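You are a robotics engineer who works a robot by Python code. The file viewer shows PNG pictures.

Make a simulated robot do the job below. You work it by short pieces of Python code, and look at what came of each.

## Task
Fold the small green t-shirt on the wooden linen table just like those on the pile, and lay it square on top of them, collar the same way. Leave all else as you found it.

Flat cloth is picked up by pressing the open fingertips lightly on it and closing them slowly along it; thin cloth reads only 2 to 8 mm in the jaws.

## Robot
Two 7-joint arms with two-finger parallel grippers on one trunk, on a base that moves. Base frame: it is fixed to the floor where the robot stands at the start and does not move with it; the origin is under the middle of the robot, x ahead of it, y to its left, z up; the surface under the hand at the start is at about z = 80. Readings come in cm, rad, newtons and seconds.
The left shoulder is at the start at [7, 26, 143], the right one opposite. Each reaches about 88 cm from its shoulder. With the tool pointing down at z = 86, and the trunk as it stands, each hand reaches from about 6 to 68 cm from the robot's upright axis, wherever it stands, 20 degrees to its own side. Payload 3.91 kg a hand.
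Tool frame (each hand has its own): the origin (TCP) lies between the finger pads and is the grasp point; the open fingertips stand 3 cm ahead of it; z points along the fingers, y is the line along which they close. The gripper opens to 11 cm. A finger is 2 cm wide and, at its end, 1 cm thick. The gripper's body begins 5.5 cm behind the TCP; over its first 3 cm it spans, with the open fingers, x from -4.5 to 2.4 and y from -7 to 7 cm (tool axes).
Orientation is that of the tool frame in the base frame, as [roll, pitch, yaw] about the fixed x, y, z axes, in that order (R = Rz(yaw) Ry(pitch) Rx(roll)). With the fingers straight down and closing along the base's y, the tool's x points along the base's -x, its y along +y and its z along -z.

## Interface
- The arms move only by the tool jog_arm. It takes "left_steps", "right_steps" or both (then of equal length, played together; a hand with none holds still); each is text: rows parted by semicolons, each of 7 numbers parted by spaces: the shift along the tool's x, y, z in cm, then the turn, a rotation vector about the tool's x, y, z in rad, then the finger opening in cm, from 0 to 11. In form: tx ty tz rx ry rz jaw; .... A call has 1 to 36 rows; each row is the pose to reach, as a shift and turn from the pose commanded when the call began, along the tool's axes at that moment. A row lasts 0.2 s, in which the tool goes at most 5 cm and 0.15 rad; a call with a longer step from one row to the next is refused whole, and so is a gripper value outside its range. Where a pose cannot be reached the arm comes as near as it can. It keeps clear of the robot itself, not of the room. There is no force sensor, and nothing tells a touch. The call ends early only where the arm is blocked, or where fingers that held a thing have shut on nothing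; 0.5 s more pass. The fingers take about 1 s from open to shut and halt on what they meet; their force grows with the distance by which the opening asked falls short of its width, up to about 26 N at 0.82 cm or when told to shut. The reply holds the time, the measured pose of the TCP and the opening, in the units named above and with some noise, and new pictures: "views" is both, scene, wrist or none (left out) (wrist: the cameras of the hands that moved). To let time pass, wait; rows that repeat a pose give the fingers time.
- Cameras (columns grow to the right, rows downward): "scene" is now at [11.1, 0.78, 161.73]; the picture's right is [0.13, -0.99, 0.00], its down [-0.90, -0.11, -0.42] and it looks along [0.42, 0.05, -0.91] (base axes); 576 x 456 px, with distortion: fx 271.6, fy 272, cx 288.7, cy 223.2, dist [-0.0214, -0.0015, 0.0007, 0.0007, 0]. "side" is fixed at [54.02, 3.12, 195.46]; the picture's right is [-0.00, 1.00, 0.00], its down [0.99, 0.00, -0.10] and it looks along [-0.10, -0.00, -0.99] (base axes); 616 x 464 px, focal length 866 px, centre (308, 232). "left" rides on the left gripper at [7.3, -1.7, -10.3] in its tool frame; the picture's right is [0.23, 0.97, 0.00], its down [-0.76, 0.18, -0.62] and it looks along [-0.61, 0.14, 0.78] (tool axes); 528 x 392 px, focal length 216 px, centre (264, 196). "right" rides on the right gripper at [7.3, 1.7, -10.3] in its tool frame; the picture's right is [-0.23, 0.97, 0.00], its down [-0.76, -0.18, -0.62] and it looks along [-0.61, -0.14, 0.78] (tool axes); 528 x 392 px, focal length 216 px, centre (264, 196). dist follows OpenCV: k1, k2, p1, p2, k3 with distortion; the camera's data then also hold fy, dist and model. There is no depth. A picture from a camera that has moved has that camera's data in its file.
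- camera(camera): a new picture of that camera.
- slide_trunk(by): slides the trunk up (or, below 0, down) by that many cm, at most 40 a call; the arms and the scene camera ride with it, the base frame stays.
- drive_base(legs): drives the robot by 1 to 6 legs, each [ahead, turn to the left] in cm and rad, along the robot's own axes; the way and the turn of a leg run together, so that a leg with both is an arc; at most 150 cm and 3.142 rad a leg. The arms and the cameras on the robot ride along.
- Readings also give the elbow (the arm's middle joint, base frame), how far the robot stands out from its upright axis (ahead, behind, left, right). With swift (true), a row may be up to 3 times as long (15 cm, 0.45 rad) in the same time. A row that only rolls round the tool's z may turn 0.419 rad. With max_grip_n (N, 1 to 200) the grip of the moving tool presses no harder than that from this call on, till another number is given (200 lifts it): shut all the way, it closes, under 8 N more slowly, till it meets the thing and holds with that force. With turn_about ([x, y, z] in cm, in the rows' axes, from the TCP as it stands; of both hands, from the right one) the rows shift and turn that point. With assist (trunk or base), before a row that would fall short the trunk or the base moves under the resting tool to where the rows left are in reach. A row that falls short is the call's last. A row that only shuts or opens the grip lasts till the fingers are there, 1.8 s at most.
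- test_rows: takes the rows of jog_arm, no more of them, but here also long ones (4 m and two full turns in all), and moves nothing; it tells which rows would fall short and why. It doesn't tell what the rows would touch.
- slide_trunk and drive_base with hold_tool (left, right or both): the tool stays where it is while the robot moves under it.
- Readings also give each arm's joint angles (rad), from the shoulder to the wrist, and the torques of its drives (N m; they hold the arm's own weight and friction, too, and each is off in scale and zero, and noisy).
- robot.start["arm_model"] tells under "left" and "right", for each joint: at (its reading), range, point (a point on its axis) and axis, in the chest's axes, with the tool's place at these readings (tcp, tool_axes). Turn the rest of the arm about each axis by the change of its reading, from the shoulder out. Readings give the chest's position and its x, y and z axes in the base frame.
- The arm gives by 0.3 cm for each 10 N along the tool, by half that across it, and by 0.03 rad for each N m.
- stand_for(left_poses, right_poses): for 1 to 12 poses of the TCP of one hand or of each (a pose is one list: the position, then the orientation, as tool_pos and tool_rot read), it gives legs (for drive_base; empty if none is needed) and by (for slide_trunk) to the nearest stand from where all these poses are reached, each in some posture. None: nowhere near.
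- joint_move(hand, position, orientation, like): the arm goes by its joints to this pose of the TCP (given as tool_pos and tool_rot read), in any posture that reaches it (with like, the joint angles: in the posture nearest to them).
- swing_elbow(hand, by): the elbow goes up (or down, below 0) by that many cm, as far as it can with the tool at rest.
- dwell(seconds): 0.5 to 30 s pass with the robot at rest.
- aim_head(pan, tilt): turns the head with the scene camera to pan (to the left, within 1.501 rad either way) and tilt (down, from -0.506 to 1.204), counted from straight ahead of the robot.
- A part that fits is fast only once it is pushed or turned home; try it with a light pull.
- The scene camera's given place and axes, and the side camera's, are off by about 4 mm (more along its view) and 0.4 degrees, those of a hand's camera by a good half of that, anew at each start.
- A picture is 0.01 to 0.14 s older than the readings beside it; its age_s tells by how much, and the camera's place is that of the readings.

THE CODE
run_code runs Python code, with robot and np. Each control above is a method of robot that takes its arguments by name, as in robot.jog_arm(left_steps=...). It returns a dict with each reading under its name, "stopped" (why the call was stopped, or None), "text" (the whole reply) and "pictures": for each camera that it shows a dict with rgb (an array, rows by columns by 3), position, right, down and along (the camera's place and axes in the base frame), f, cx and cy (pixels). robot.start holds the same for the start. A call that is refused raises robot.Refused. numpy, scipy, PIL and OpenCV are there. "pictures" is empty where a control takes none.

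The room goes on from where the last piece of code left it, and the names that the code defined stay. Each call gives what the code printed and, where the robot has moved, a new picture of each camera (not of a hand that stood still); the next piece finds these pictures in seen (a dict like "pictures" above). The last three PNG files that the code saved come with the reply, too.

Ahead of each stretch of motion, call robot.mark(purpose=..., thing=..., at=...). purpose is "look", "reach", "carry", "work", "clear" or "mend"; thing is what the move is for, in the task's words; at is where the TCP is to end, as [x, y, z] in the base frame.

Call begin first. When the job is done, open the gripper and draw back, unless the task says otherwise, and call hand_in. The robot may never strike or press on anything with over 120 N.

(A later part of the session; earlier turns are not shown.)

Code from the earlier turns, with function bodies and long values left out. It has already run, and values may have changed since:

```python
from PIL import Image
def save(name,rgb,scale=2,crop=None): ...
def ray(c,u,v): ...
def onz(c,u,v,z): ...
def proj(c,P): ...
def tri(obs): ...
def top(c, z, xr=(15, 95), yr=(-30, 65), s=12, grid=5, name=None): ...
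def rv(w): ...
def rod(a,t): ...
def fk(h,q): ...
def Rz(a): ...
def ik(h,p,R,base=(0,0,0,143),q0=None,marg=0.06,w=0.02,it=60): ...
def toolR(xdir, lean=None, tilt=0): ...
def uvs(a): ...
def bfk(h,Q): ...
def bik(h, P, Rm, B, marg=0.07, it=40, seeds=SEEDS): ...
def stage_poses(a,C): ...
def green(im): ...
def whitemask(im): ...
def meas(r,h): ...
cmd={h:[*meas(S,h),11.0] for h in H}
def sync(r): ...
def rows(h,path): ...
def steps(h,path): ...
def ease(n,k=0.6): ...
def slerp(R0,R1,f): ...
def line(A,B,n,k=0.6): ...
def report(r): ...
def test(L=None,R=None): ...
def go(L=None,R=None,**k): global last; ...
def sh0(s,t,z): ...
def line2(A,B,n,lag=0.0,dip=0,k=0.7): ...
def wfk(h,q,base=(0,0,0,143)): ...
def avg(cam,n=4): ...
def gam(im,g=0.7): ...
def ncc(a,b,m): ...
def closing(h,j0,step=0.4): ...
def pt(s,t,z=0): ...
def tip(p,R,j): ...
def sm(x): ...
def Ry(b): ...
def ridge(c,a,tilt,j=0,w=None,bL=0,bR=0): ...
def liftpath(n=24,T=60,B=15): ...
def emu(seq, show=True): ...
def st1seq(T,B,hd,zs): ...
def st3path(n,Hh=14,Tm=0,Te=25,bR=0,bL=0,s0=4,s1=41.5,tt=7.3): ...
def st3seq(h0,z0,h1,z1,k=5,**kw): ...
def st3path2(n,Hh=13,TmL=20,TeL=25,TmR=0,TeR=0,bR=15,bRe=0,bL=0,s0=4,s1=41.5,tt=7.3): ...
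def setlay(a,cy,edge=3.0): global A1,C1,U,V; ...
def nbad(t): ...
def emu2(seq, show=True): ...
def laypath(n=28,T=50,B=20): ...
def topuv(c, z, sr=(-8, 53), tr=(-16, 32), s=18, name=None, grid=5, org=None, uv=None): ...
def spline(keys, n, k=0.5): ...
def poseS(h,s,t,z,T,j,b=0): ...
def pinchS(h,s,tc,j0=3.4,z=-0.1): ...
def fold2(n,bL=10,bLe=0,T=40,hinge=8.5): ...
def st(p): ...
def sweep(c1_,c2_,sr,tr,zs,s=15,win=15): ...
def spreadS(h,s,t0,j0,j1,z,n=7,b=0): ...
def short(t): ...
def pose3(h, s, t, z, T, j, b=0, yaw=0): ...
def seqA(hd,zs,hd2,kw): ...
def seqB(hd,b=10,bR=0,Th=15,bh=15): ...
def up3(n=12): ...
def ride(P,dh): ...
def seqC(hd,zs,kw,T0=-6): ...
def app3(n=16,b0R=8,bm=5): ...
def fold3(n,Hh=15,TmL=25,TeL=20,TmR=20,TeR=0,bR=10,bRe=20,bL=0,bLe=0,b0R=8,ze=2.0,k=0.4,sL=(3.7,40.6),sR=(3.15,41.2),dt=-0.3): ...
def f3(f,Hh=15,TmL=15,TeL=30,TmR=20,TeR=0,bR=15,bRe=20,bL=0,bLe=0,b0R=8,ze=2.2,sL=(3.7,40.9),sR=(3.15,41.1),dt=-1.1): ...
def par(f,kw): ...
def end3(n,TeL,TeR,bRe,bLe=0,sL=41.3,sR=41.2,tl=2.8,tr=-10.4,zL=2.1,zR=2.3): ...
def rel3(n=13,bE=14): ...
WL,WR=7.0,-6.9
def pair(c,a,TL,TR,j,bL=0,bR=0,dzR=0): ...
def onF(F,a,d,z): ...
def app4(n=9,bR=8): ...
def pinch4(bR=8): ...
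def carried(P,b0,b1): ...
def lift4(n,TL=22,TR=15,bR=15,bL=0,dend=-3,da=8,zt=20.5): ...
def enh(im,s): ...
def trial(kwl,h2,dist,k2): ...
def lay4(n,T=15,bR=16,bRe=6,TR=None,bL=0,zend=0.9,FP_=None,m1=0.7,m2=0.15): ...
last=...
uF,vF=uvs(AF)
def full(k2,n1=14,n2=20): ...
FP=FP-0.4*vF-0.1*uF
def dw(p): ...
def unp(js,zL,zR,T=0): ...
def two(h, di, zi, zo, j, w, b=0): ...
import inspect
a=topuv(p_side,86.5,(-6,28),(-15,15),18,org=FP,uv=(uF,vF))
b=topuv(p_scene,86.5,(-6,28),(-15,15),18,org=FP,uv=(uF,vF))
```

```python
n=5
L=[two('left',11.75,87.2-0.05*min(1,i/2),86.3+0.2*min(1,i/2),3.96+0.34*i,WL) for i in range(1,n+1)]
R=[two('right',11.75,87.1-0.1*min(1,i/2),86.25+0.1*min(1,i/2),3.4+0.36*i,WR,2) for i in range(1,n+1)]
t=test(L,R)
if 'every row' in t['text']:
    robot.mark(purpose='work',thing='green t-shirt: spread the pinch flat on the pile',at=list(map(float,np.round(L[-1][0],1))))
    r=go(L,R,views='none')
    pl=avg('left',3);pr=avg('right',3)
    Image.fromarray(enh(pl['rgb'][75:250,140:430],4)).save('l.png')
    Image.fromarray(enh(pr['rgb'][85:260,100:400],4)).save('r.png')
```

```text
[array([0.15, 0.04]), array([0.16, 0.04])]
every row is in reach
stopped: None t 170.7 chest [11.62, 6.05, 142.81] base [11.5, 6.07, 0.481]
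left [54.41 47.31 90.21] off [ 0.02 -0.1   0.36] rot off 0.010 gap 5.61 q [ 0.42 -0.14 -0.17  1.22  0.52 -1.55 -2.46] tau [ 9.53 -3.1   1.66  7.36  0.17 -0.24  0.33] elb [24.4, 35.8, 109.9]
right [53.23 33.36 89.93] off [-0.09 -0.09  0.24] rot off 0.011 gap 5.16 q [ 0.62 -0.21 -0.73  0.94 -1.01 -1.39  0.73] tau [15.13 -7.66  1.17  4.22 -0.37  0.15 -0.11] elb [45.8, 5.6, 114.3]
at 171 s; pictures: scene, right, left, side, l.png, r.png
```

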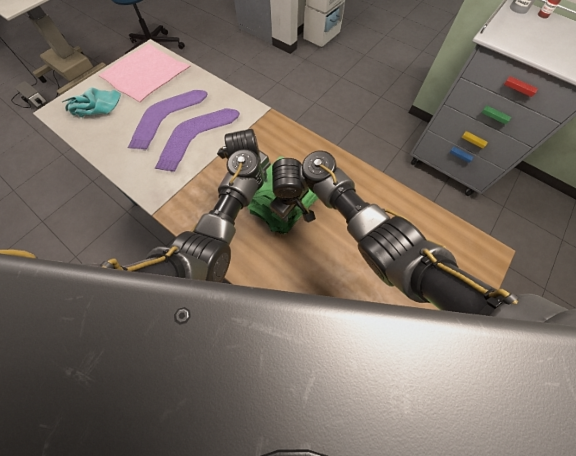

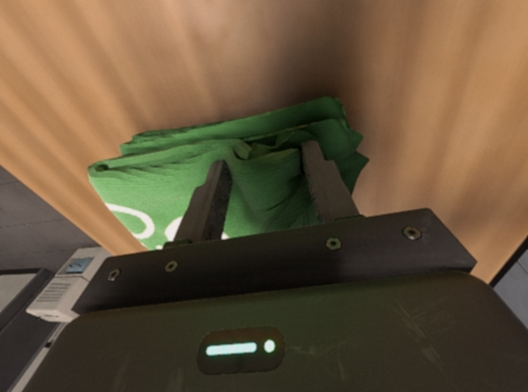

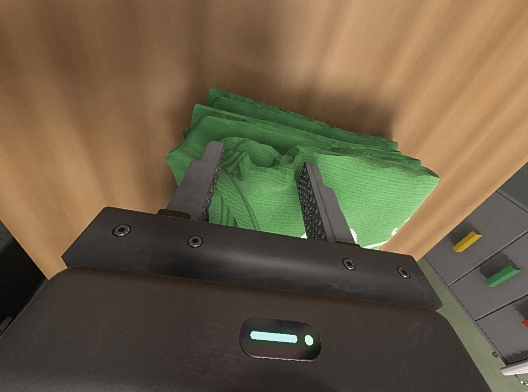

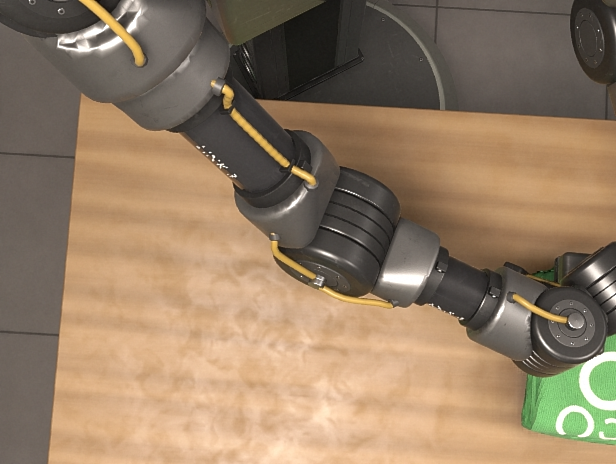

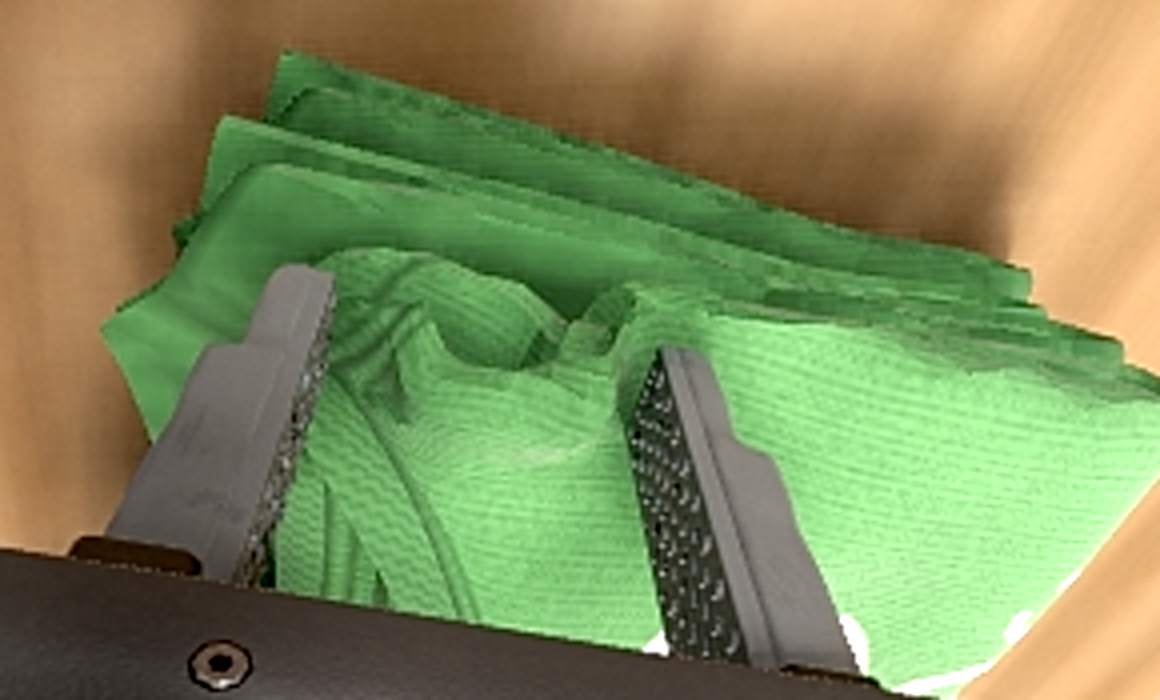

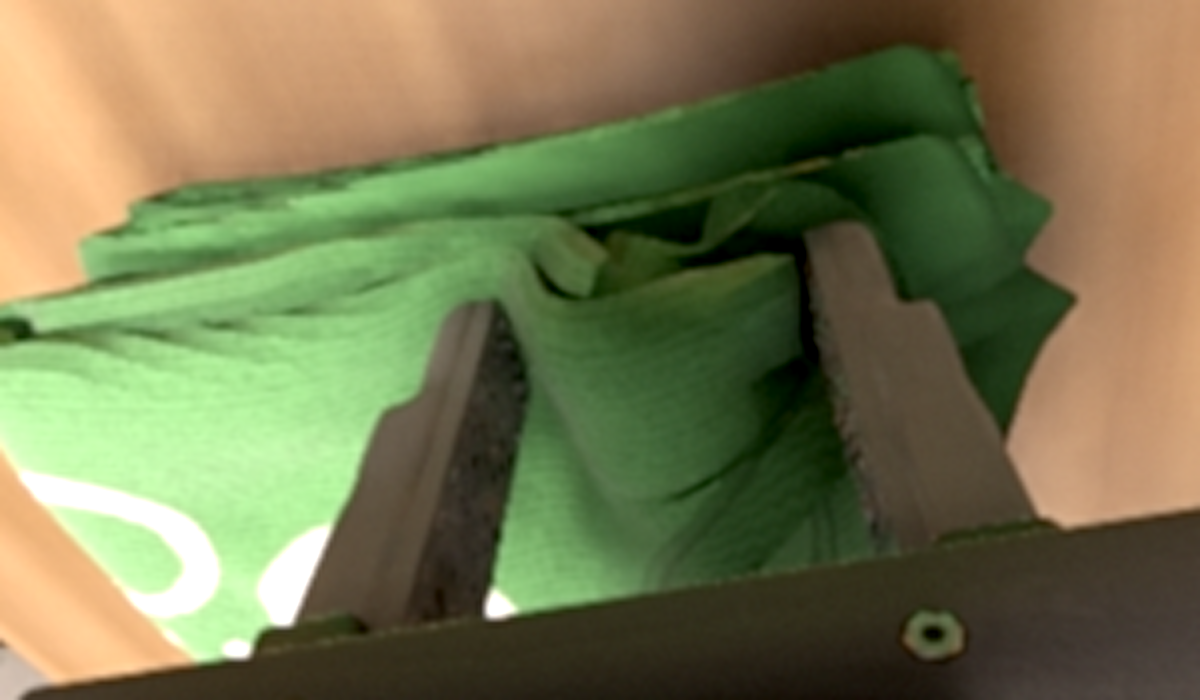

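```python
def rect2(c,z,tr): 
    im=topuv(c,z,(8,24),tr,36,org=FP,uv=(uF,vF),grid=1)
    return enh(im,1)
a=np.hstack([rect2(p_left,86.8,(2,12)),rect2(pl,86.8,(2,12))])
b=np.hstack([rect2(p_right,86.8,(-12,-2)),rect2(pr,86.8,(-12,-2))])
Image.fromarray(np.vstack([b,a])).save('t.png')
print(pl['position'],pr['position'])
for c in (pl,pr):
    q=np.array(c['position'])-FP; print(q@uF,q@vF,c['position'][2])
```

```text
[ 52.32  54.84 100.21] [49.7  25.97 99.62]
17.603713349840337 14.210431527168907 100.21
17.596367883904264 -14.778208420992344 99.62
at 171 s; pictures: t.png
```

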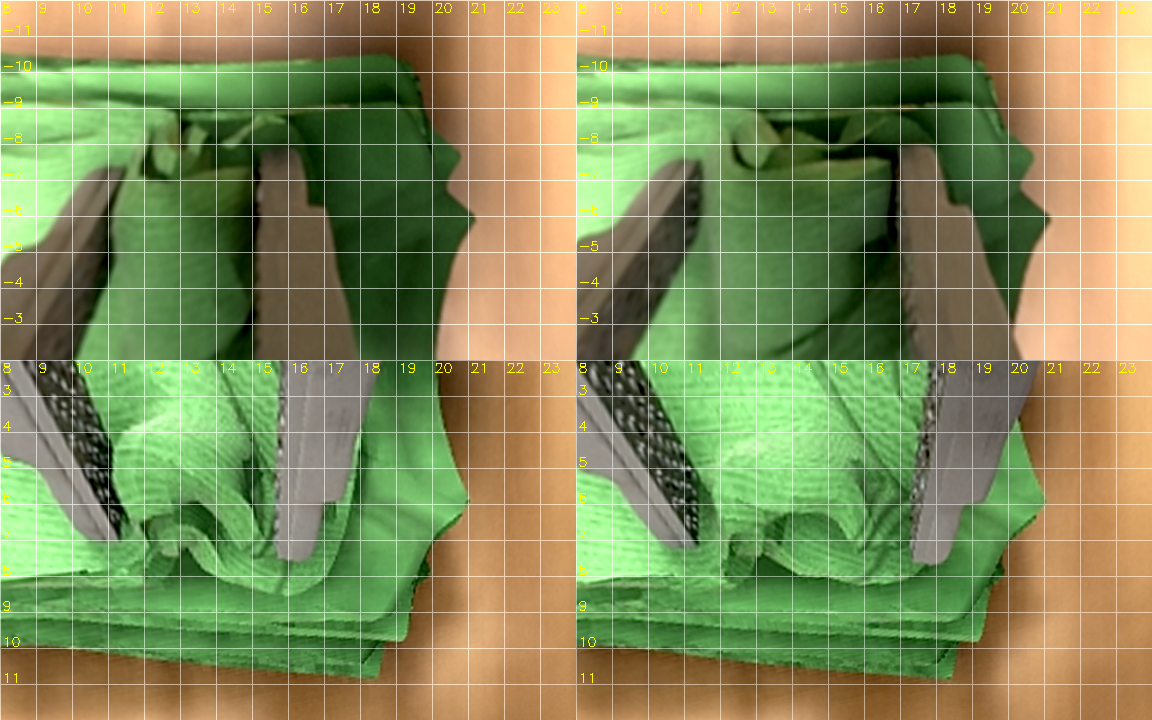

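```python
kl=[(87.15,87.1,5.66),(87.2,87.75,5.3),(87.25,88.15,4.7),(87.25,88.2,4.1),(87.25,88.0,4.1),(87.2,87.45,4.1),(87.1,87.0,4.1)]
L=[two('left',11.75,zi,zo,j,WL) for zi,zo,j in kl]
R=[two('right',11.75,87.0,86.35,5.2+0.35*min(i,6),WR,2) for i in range(1,8)]
t=test(L,R)
if 'every row' in t['text']:
    robot.mark(purpose='work',thing='green t-shirt: spread the pinch flat on the pile',at=list(map(float,np.round(L[-1][0],1))))
    r=go(L,R,views='none')
    pl0,pr0=pl,pr
    pl=avg('left',3);pr=avg('right',3)
    Image.fromarray(enh(pl['rgb'][75:250,120:410],4)).save('l.png')
    Image.fromarray(enh(pr['rgb'][85:260,100:400],4)).save('r.png')
    a=np.hstack([rect2(pl0,86.8,(2,12)),rect2(pl,86.8,(2,12))])
    b=np.hstack([rect2(pr0,86.8,(-12,-2)),rect2(pr,86.8,(-12,-2))])
    Image.fromarray(np.vstack([b,a])).save('t.png')
```

```text
[array([0.58, 0.1 ]), array([0.16, 0.01])]
every row is in reach
stopped: None t 172.5 chest [11.52, 6.04, 142.81] base [11.5, 6.07, 0.481]
left [55.21 47.21 90.34] off [-0.18 -0.11  0.28] rot off 0.006 gap 3.98 q [ 0.5  -0.12 -0.23  1.1   0.5  -1.59 -2.39] tau [12.14 -6.14  1.38  7.13  0.07  0.06  0.36] elb [26.4, 37.1, 111.3]
right [52.17 33.42 89.9 ] off [-0.19 -0.11  0.21] rot off 0.004 gap 7.29 q [ 0.6  -0.22 -0.69  0.94 -1.04 -1.39  0.73] tau [17.31 -7.57  1.25  4.89 -0.1   0.07 -0.14] elb [45.2, 5.8, 114.1]
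at 173 s; pictures: scene, right, left, side, l.png, r.png, t.png
```

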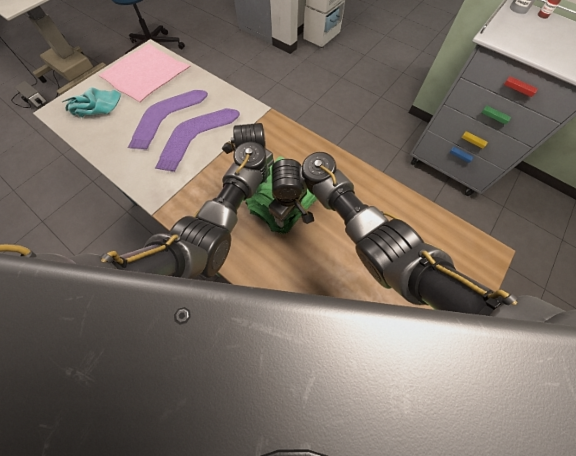

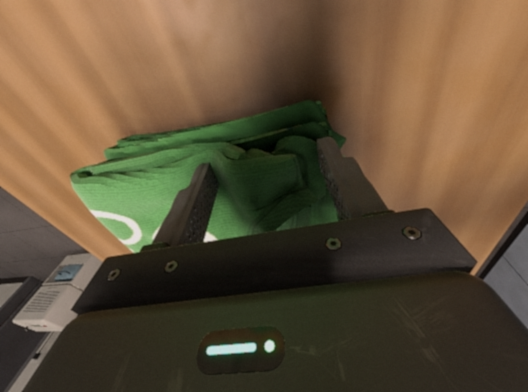

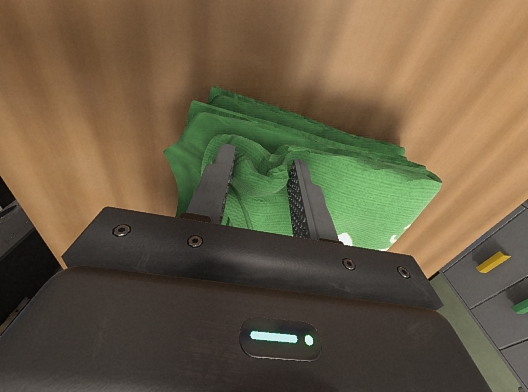

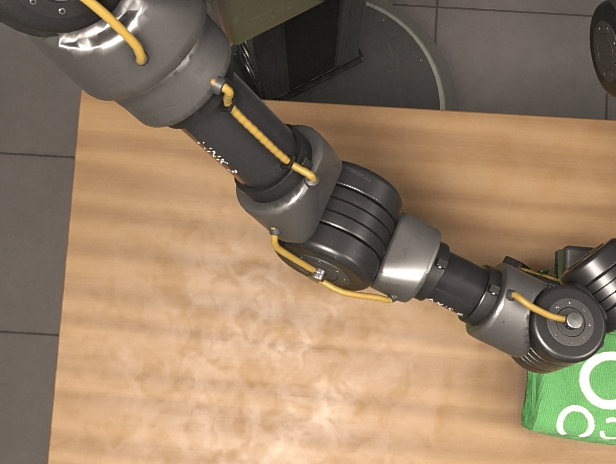

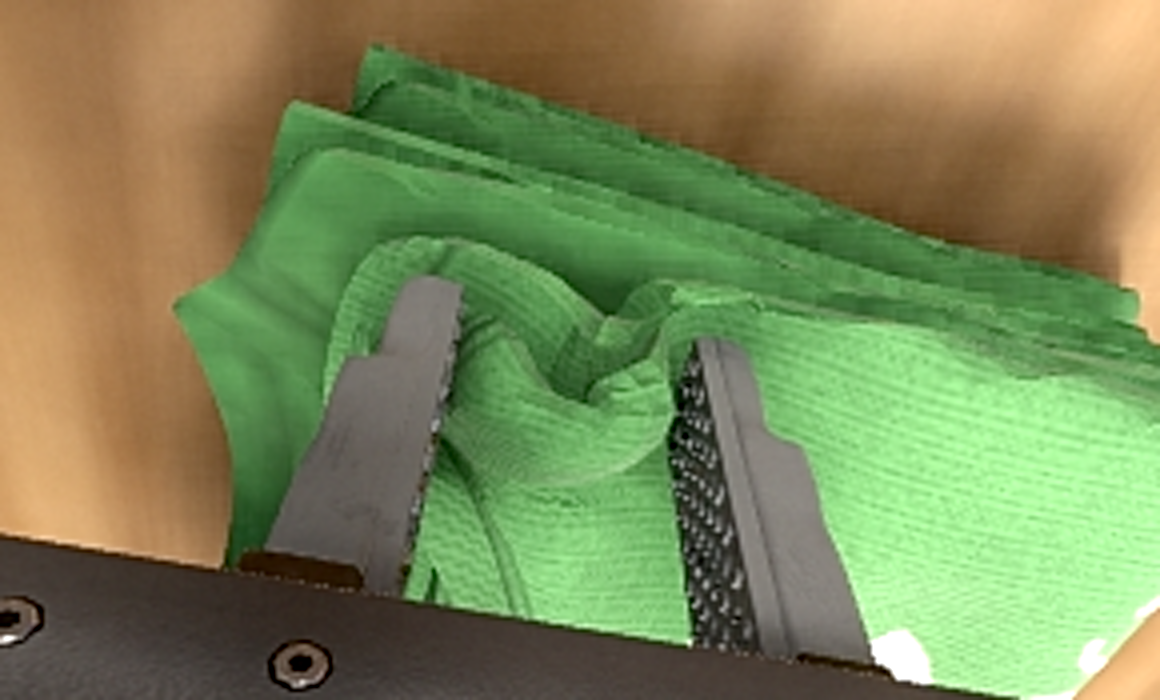

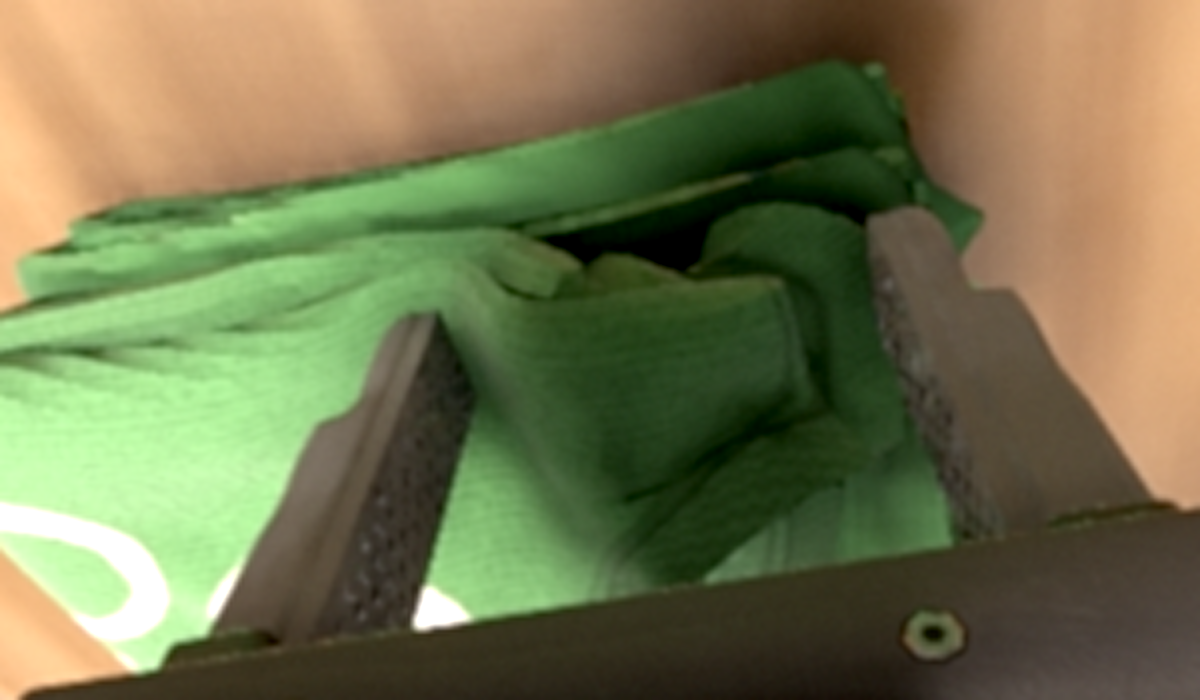

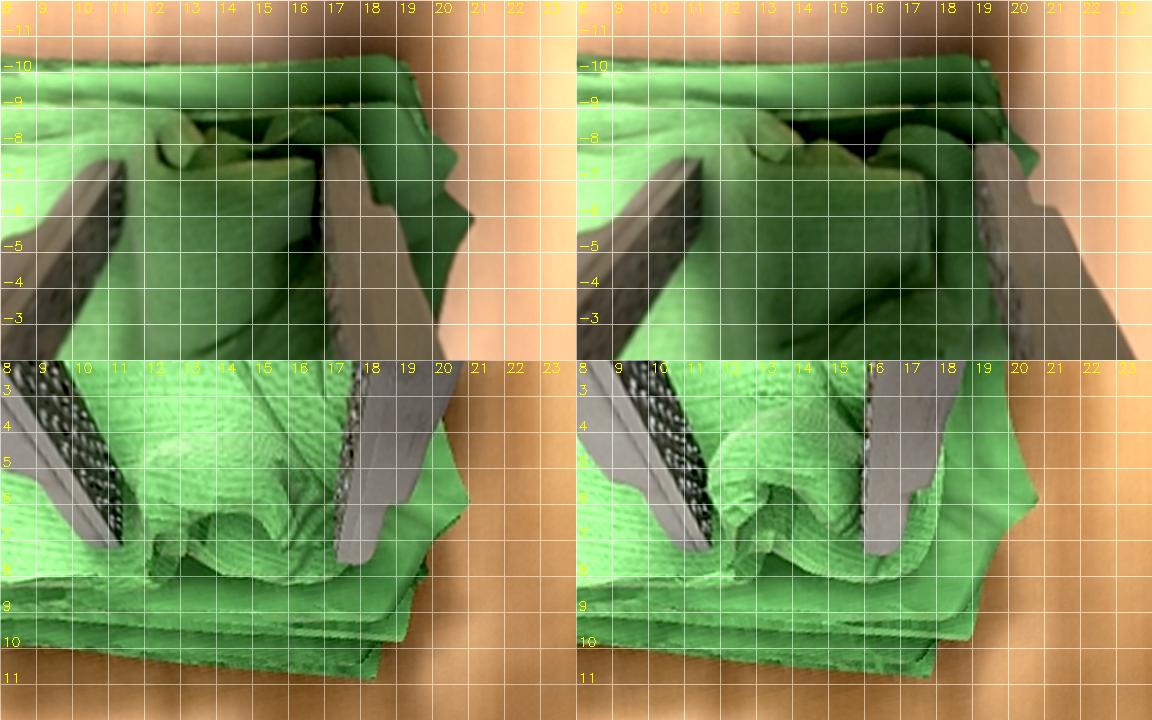

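```python
L=[two('left',11.75,87.05,86.8,4.1,WL)]+[two('left',11.75,87.05,86.8-0.02*i,4.1+0.35*i,WL) for i in range(1,9)]
kr=[(87.05,87.1,7.3),(87.1,87.85,6.95),(87.15,88.3,6.3),(87.15,88.35,5.6),(87.15,88.3,4.9),(87.15,88.1,4.9),(87.1,87.5,4.9),(87.0,87.0,4.9),(86.95,86.75,4.9)]
R=[two('right',11.75,zi,zo,j,WR,2) for zi,zo,j in kr]
t=test(L,R)
def look():
    global pl,pr,pl0,pr0
    pl0,pr0=pl,pr
    pl=avg('left',3);pr=avg('right',3)
    Image.fromarray(enh(pl['rgb'][75:250,120:410],4)).save('l.png')
    Image.fromarray(enh(pr['rgb'][85:260,100:400],4)).save('r.png')
    a=np.hstack([rect2(pl0,86.8,(2,12)),rect2(pl,86.8,(2,12))])
    b=np.hstack([rect2(pr0,86.8,(-12,-2)),rect2(pr,86.8,(-12,-2))])
    Image.fromarray(np.vstack([b,a])).save('t.png')
if 'every row' in t['text']:
    robot.mark(purpose='work',thing='green t-shirt: spread the pinch flat on the pile',at=list(map(float,np.round(L[-1][0],1))))
    r=go(L,R,views='none'); look()
```

```text
[array([0.18, 0.03]), array([0.59, 0.1 ])]
every row is in reach
stopped: None t 175.4 chest [11.55, 6.04, 142.81] base [11.5, 6.07, 0.481]
left [53.84 47.32 90.1 ] off [-0.06 -0.14  0.24] rot off 0.008 gap 6.9 q [ 0.43 -0.11 -0.21  1.2   0.5  -1.59 -2.4 ] tau [10.44 -4.31  1.94  6.88  0.13 -0.41  0.25] elb [24.3, 36.6, 110.0]
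right [53.48 33.34 90.04] off [-0.2  -0.07  0.18] rot off 0.008 gap 4.79 q [ 0.62 -0.22 -0.63  0.89 -1.05 -1.37  0.68] tau [18.92 -6.92  1.65  4.67 -0.13 -0.12 -0.16] elb [45.9, 6.1, 114.7]
at 175 s; pictures: scene, right, left, side, l.png, r.png, t.png
```

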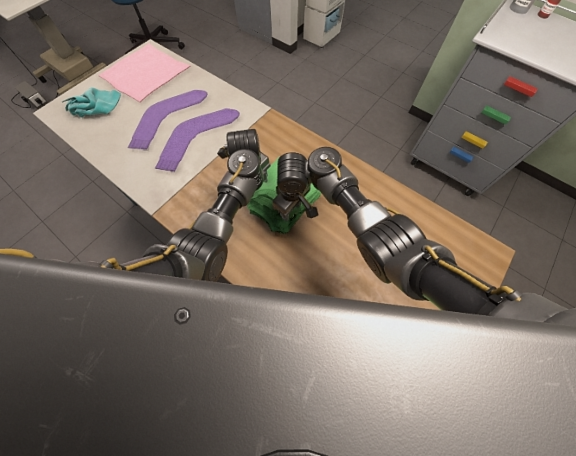

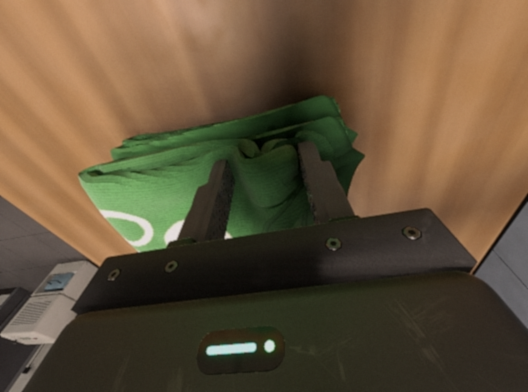

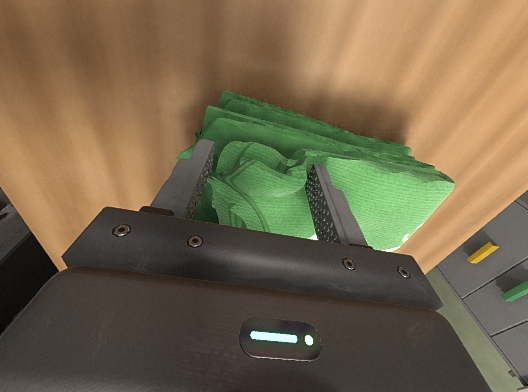

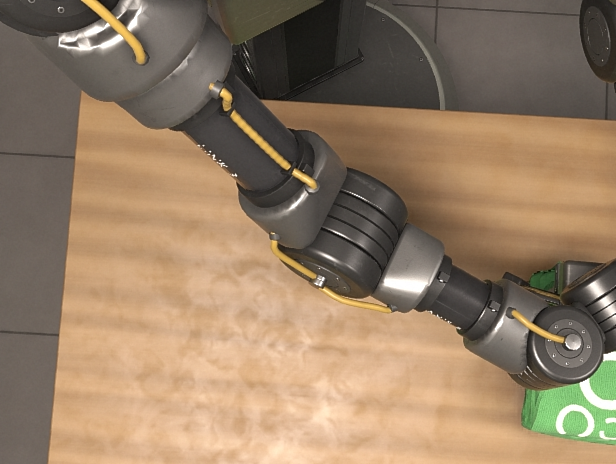

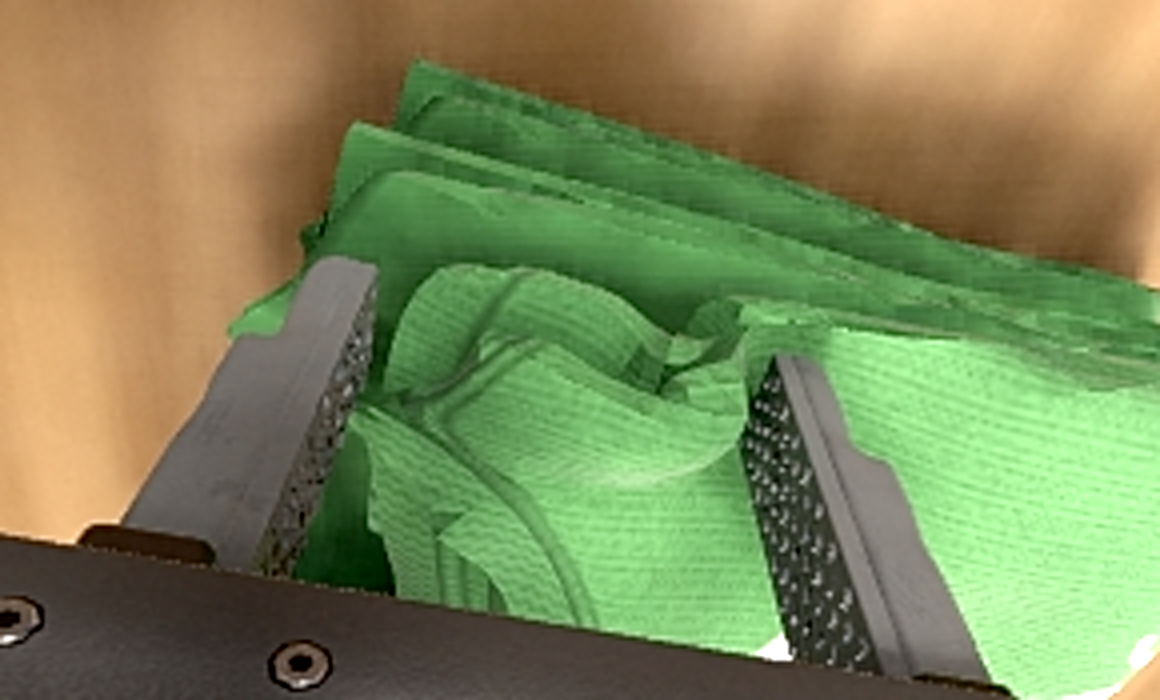

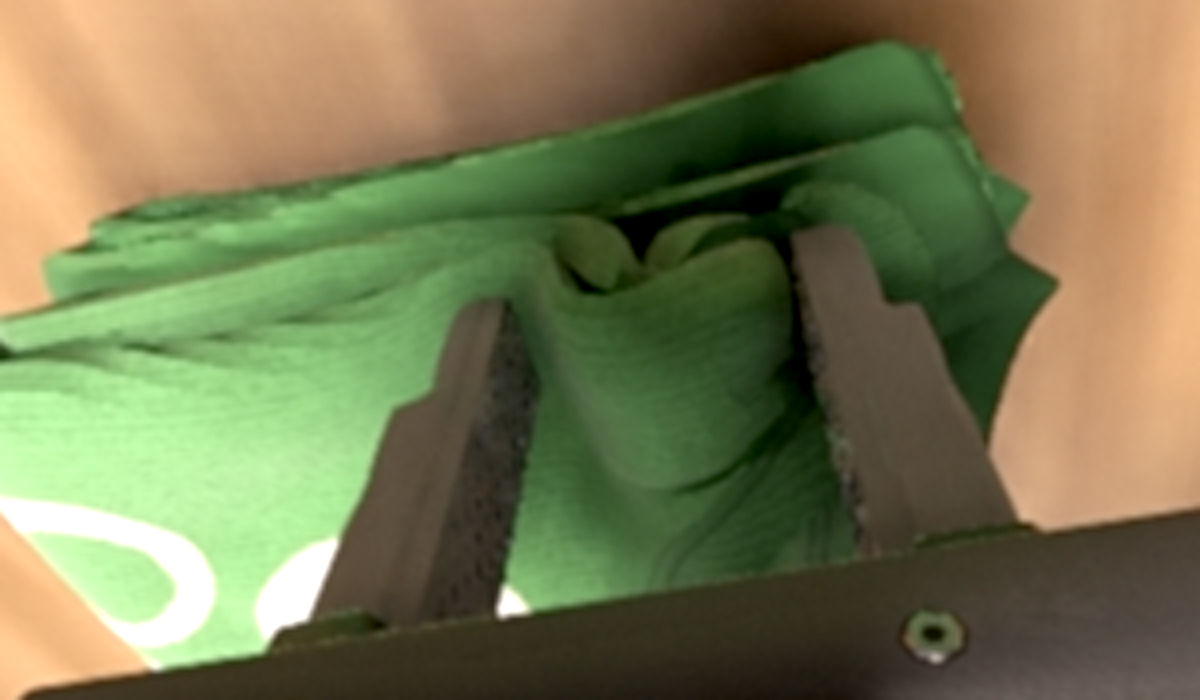

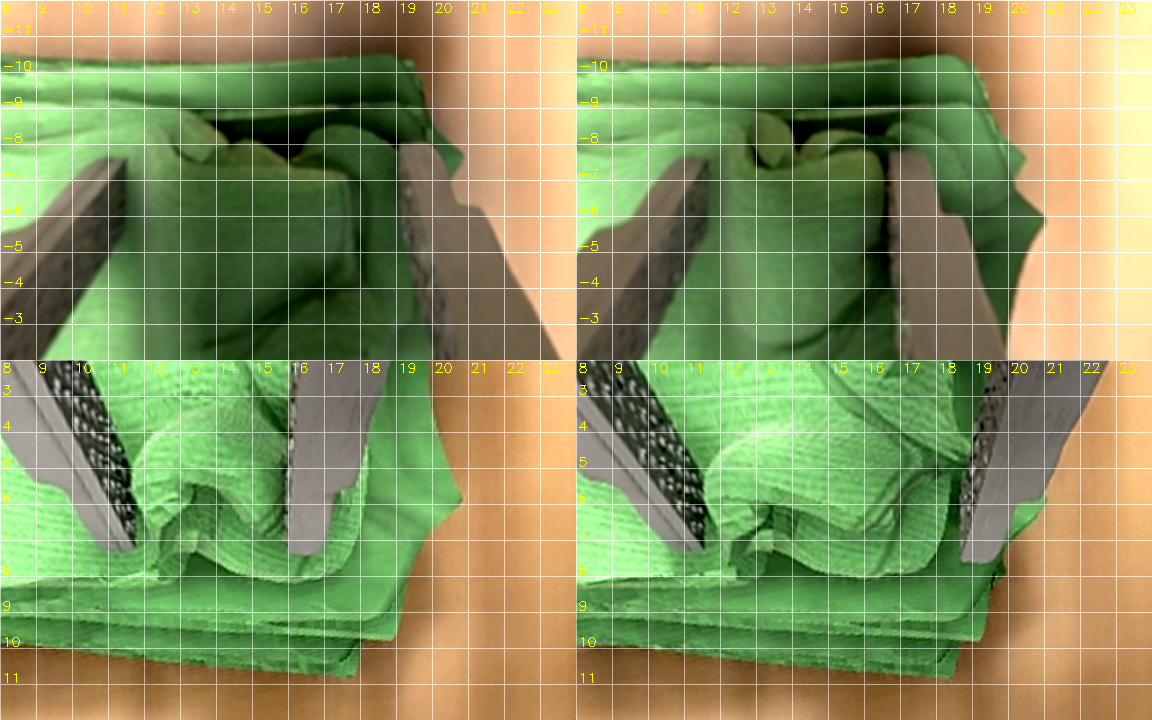

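```python
pl=avg('left',8);pr=avg('right',8)
Image.fromarray(enh(pl['rgb'][130:215,200:340],8)).save('l.png')
Image.fromarray(enh(pr['rgb'][115:215,195:345],8)).save('r.png')
ps=avg('scene',6)
Image.fromarray(enh(ps['rgb'][150:245,235:335],10)).save('s.png')
```

```text
at 175 s; pictures: l.png, r.png, s.png
```

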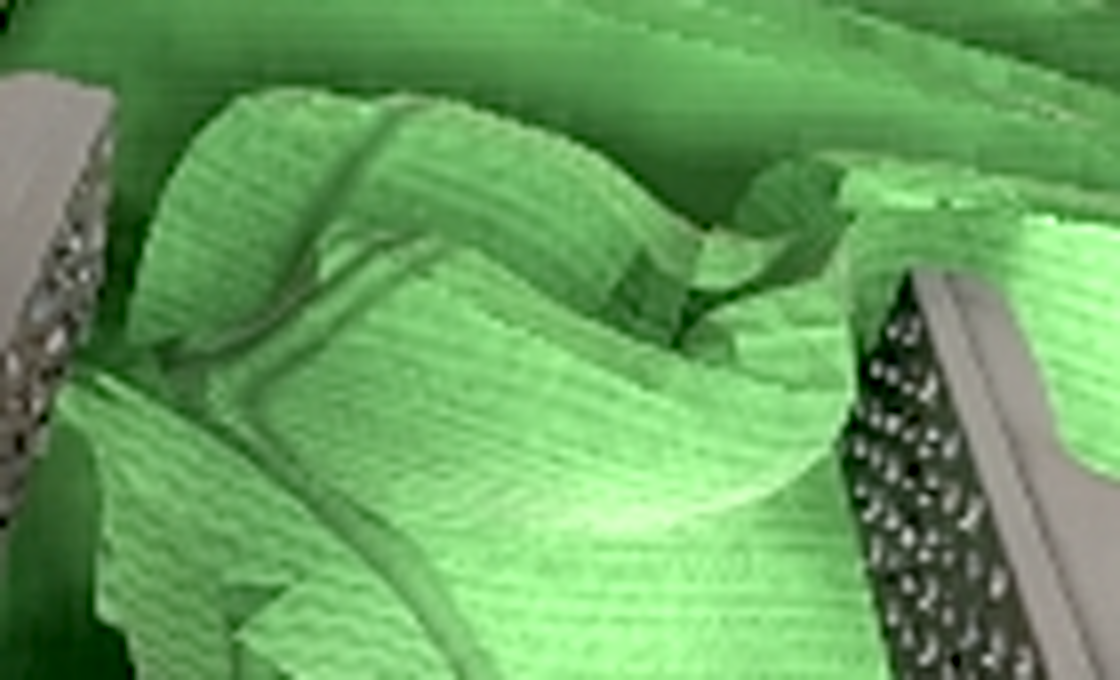

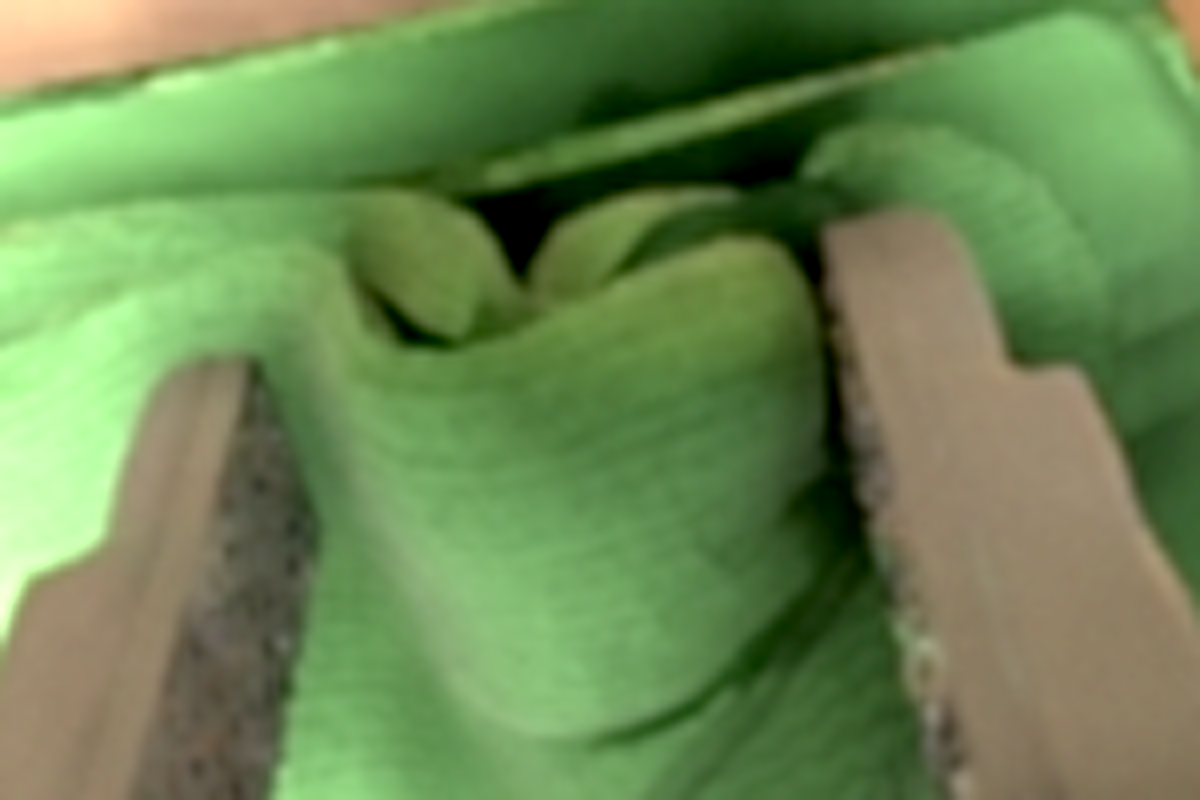

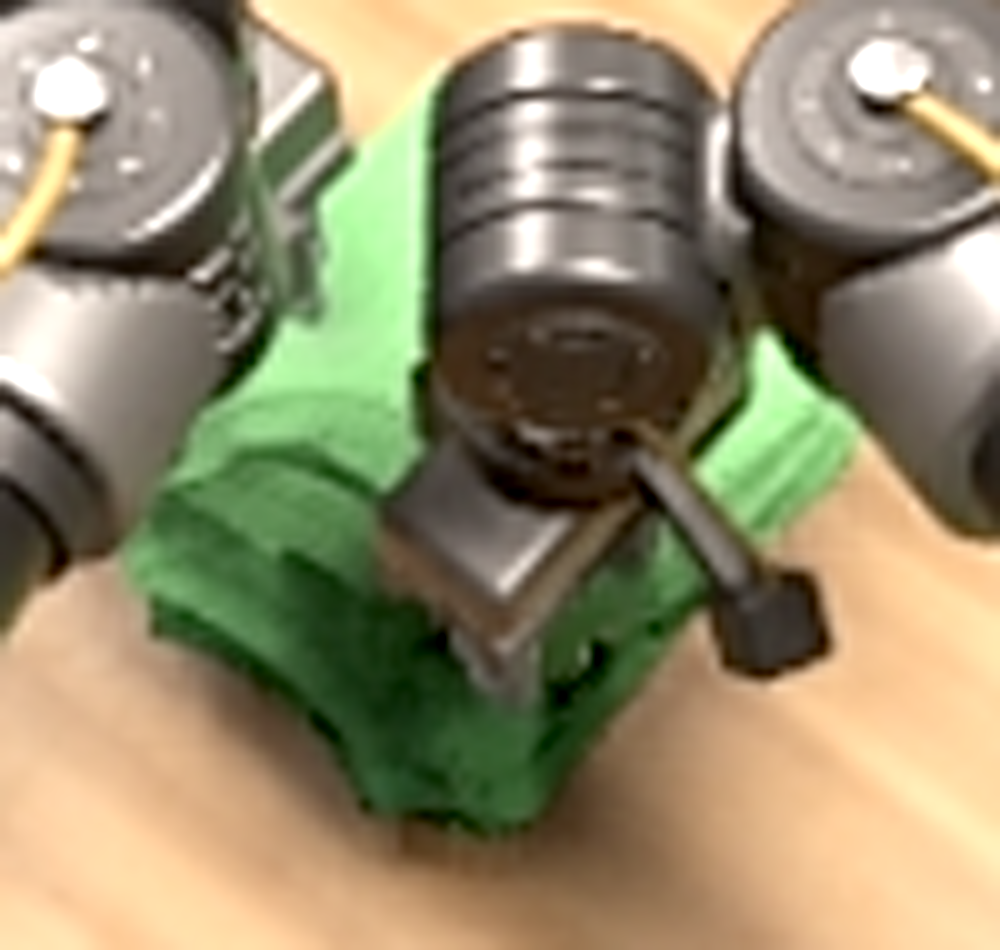

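```python
kl=[(11.75,87.8,87.6,6.9,7.0),(11.5,88.5,88.5,6.5,7.0),(10.8,88.7,88.8,5.9,6.9),(10.15,88.7,88.8,5.3,6.8),(10.0,88.35,88.35,5.3,6.8),(10.0,87.65,87.45,5.3,6.8),(10.0,87.1,86.75,5.3,6.8)]
L=[two('left',di,zi,zo,j,w) for di,zi,zo,j,w in kl]
R=[two('right',11.75,86.9,86.4,4.9,WR,2)]+[two('right',11.75,86.9,86.4-0.02*min(i,5),4.9+0.35*min(i,5),WR,2) for i in range(1,7)]
t=test(L,R)
if 'every row' in t['text']:
    robot.mark(purpose='work',thing='green t-shirt: spread the pinch flat on the pile',at=list(map(float,np.round(L[-1][0],1))))
    r=go(L,R,views='none'); look()
```

```text
[array([1.08, 0.03]), array([0.24, 0.05])]
every row is in reach
stopped: None t 177.3 chest [11.52, 5.97, 142.8] base [11.5, 6.07, 0.481]
left [56.31 46.88 90.41] off [-0.1  -0.15  0.47] rot off 0.006 gap 5.26 q [ 0.5  -0.15 -0.21  1.08  0.54 -1.54 -2.43] tau [10.22 -4.82  1.12  7.02  0.1   0.06  0.46] elb [27.0, 36.4, 111.6]
right [52.56 33.41 89.86] off [-0.12 -0.09  0.24] rot off 0.008 gap 6.61 q [ 0.6  -0.22 -0.69  0.94 -1.01 -1.39  0.7 ] tau [15.83 -7.31  1.15  4.59 -0.41  0.11 -0.1 ] elb [45.3, 5.7, 114.1]
at 177 s; pictures: scene, right, left, side, l.png, r.png, t.png
```

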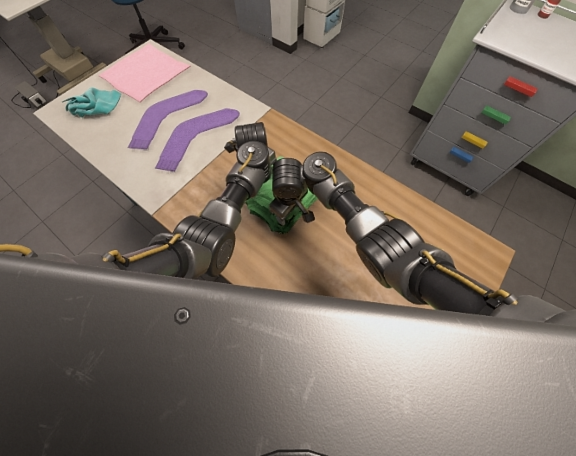

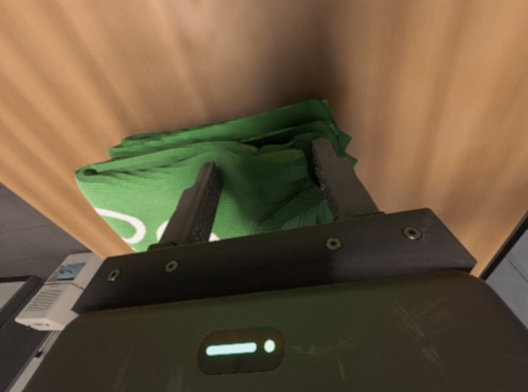

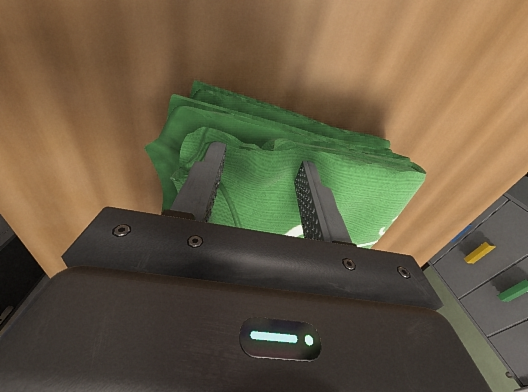

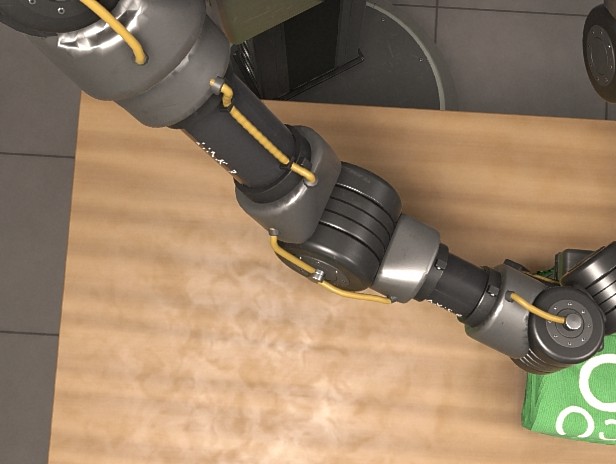

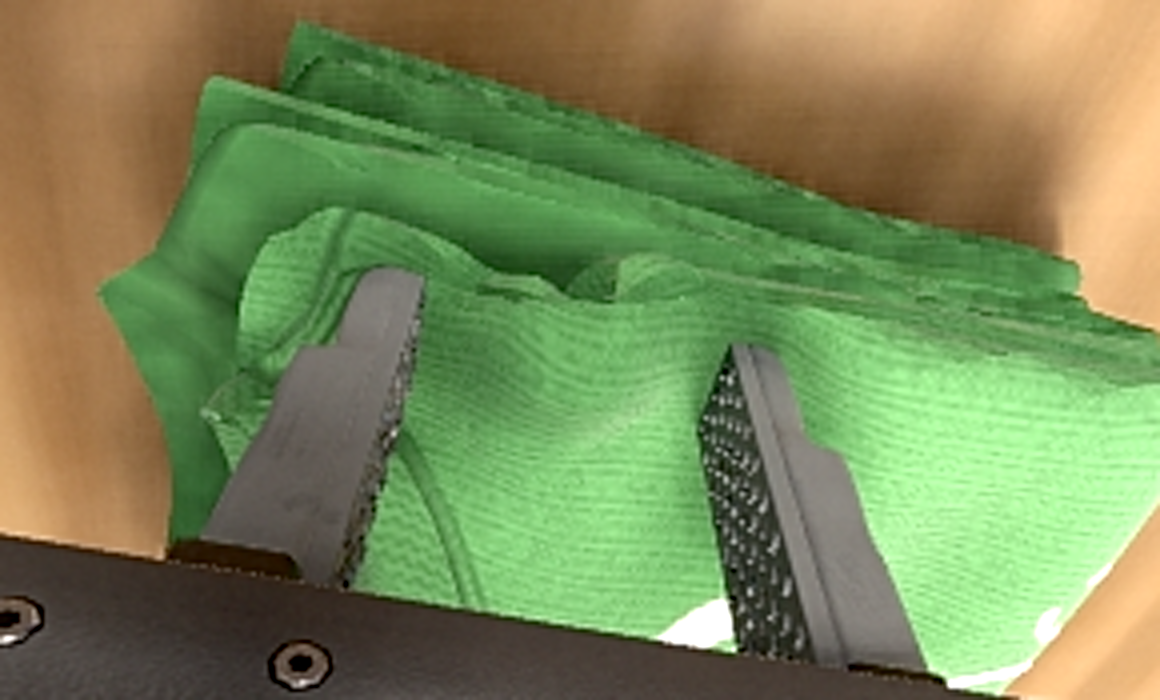

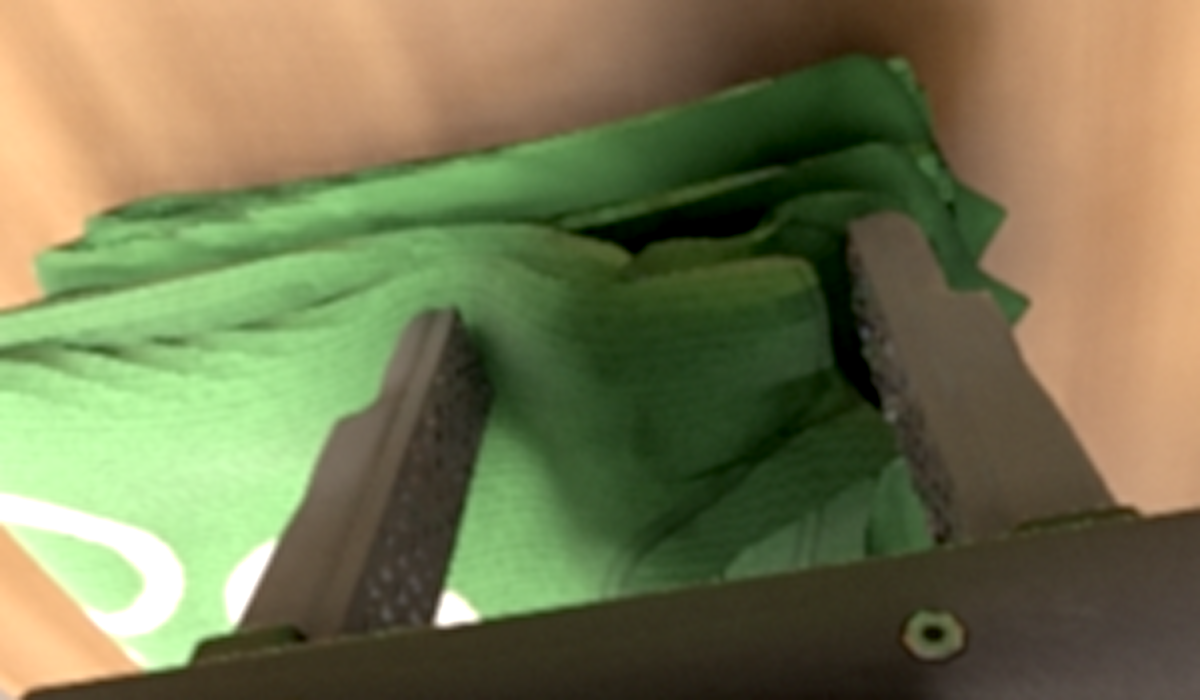

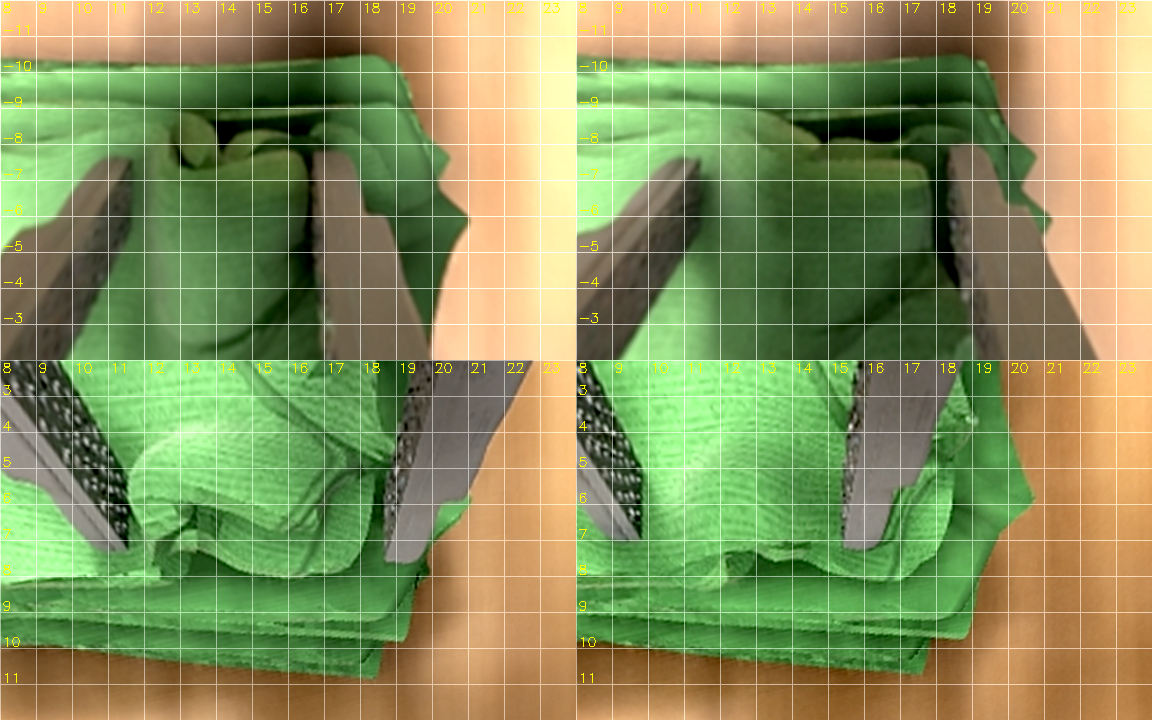

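```python
def full(c,z,tr): return enh(topuv(c,z,(-4,24),tr,36,org=FP,uv=(uF,vF),grid=1),1)
Image.fromarray(np.vstack([full(pr,86.8,(-12,-1)),full(pl,86.8,(1,12))])).save('t.png')
Image.fromarray(np.vstack([full(pr0,86.8,(-12,-1)),full(pl0,86.8,(1,12))])).save('t0.png')
s=avg('side',3)
Image.fromarray(np.hstack([topuv(p_side,86.8,(-4,12),(-12,3),30,org=FP,uv=(uF,vF),grid=1),topuv(s,86.8,(-4,12),(-12,3),30,org=FP,uv=(uF,vF),grid=1)])).save('s.png')
```

```text
at 177 s; pictures: t.png, t0.png, s.png
```

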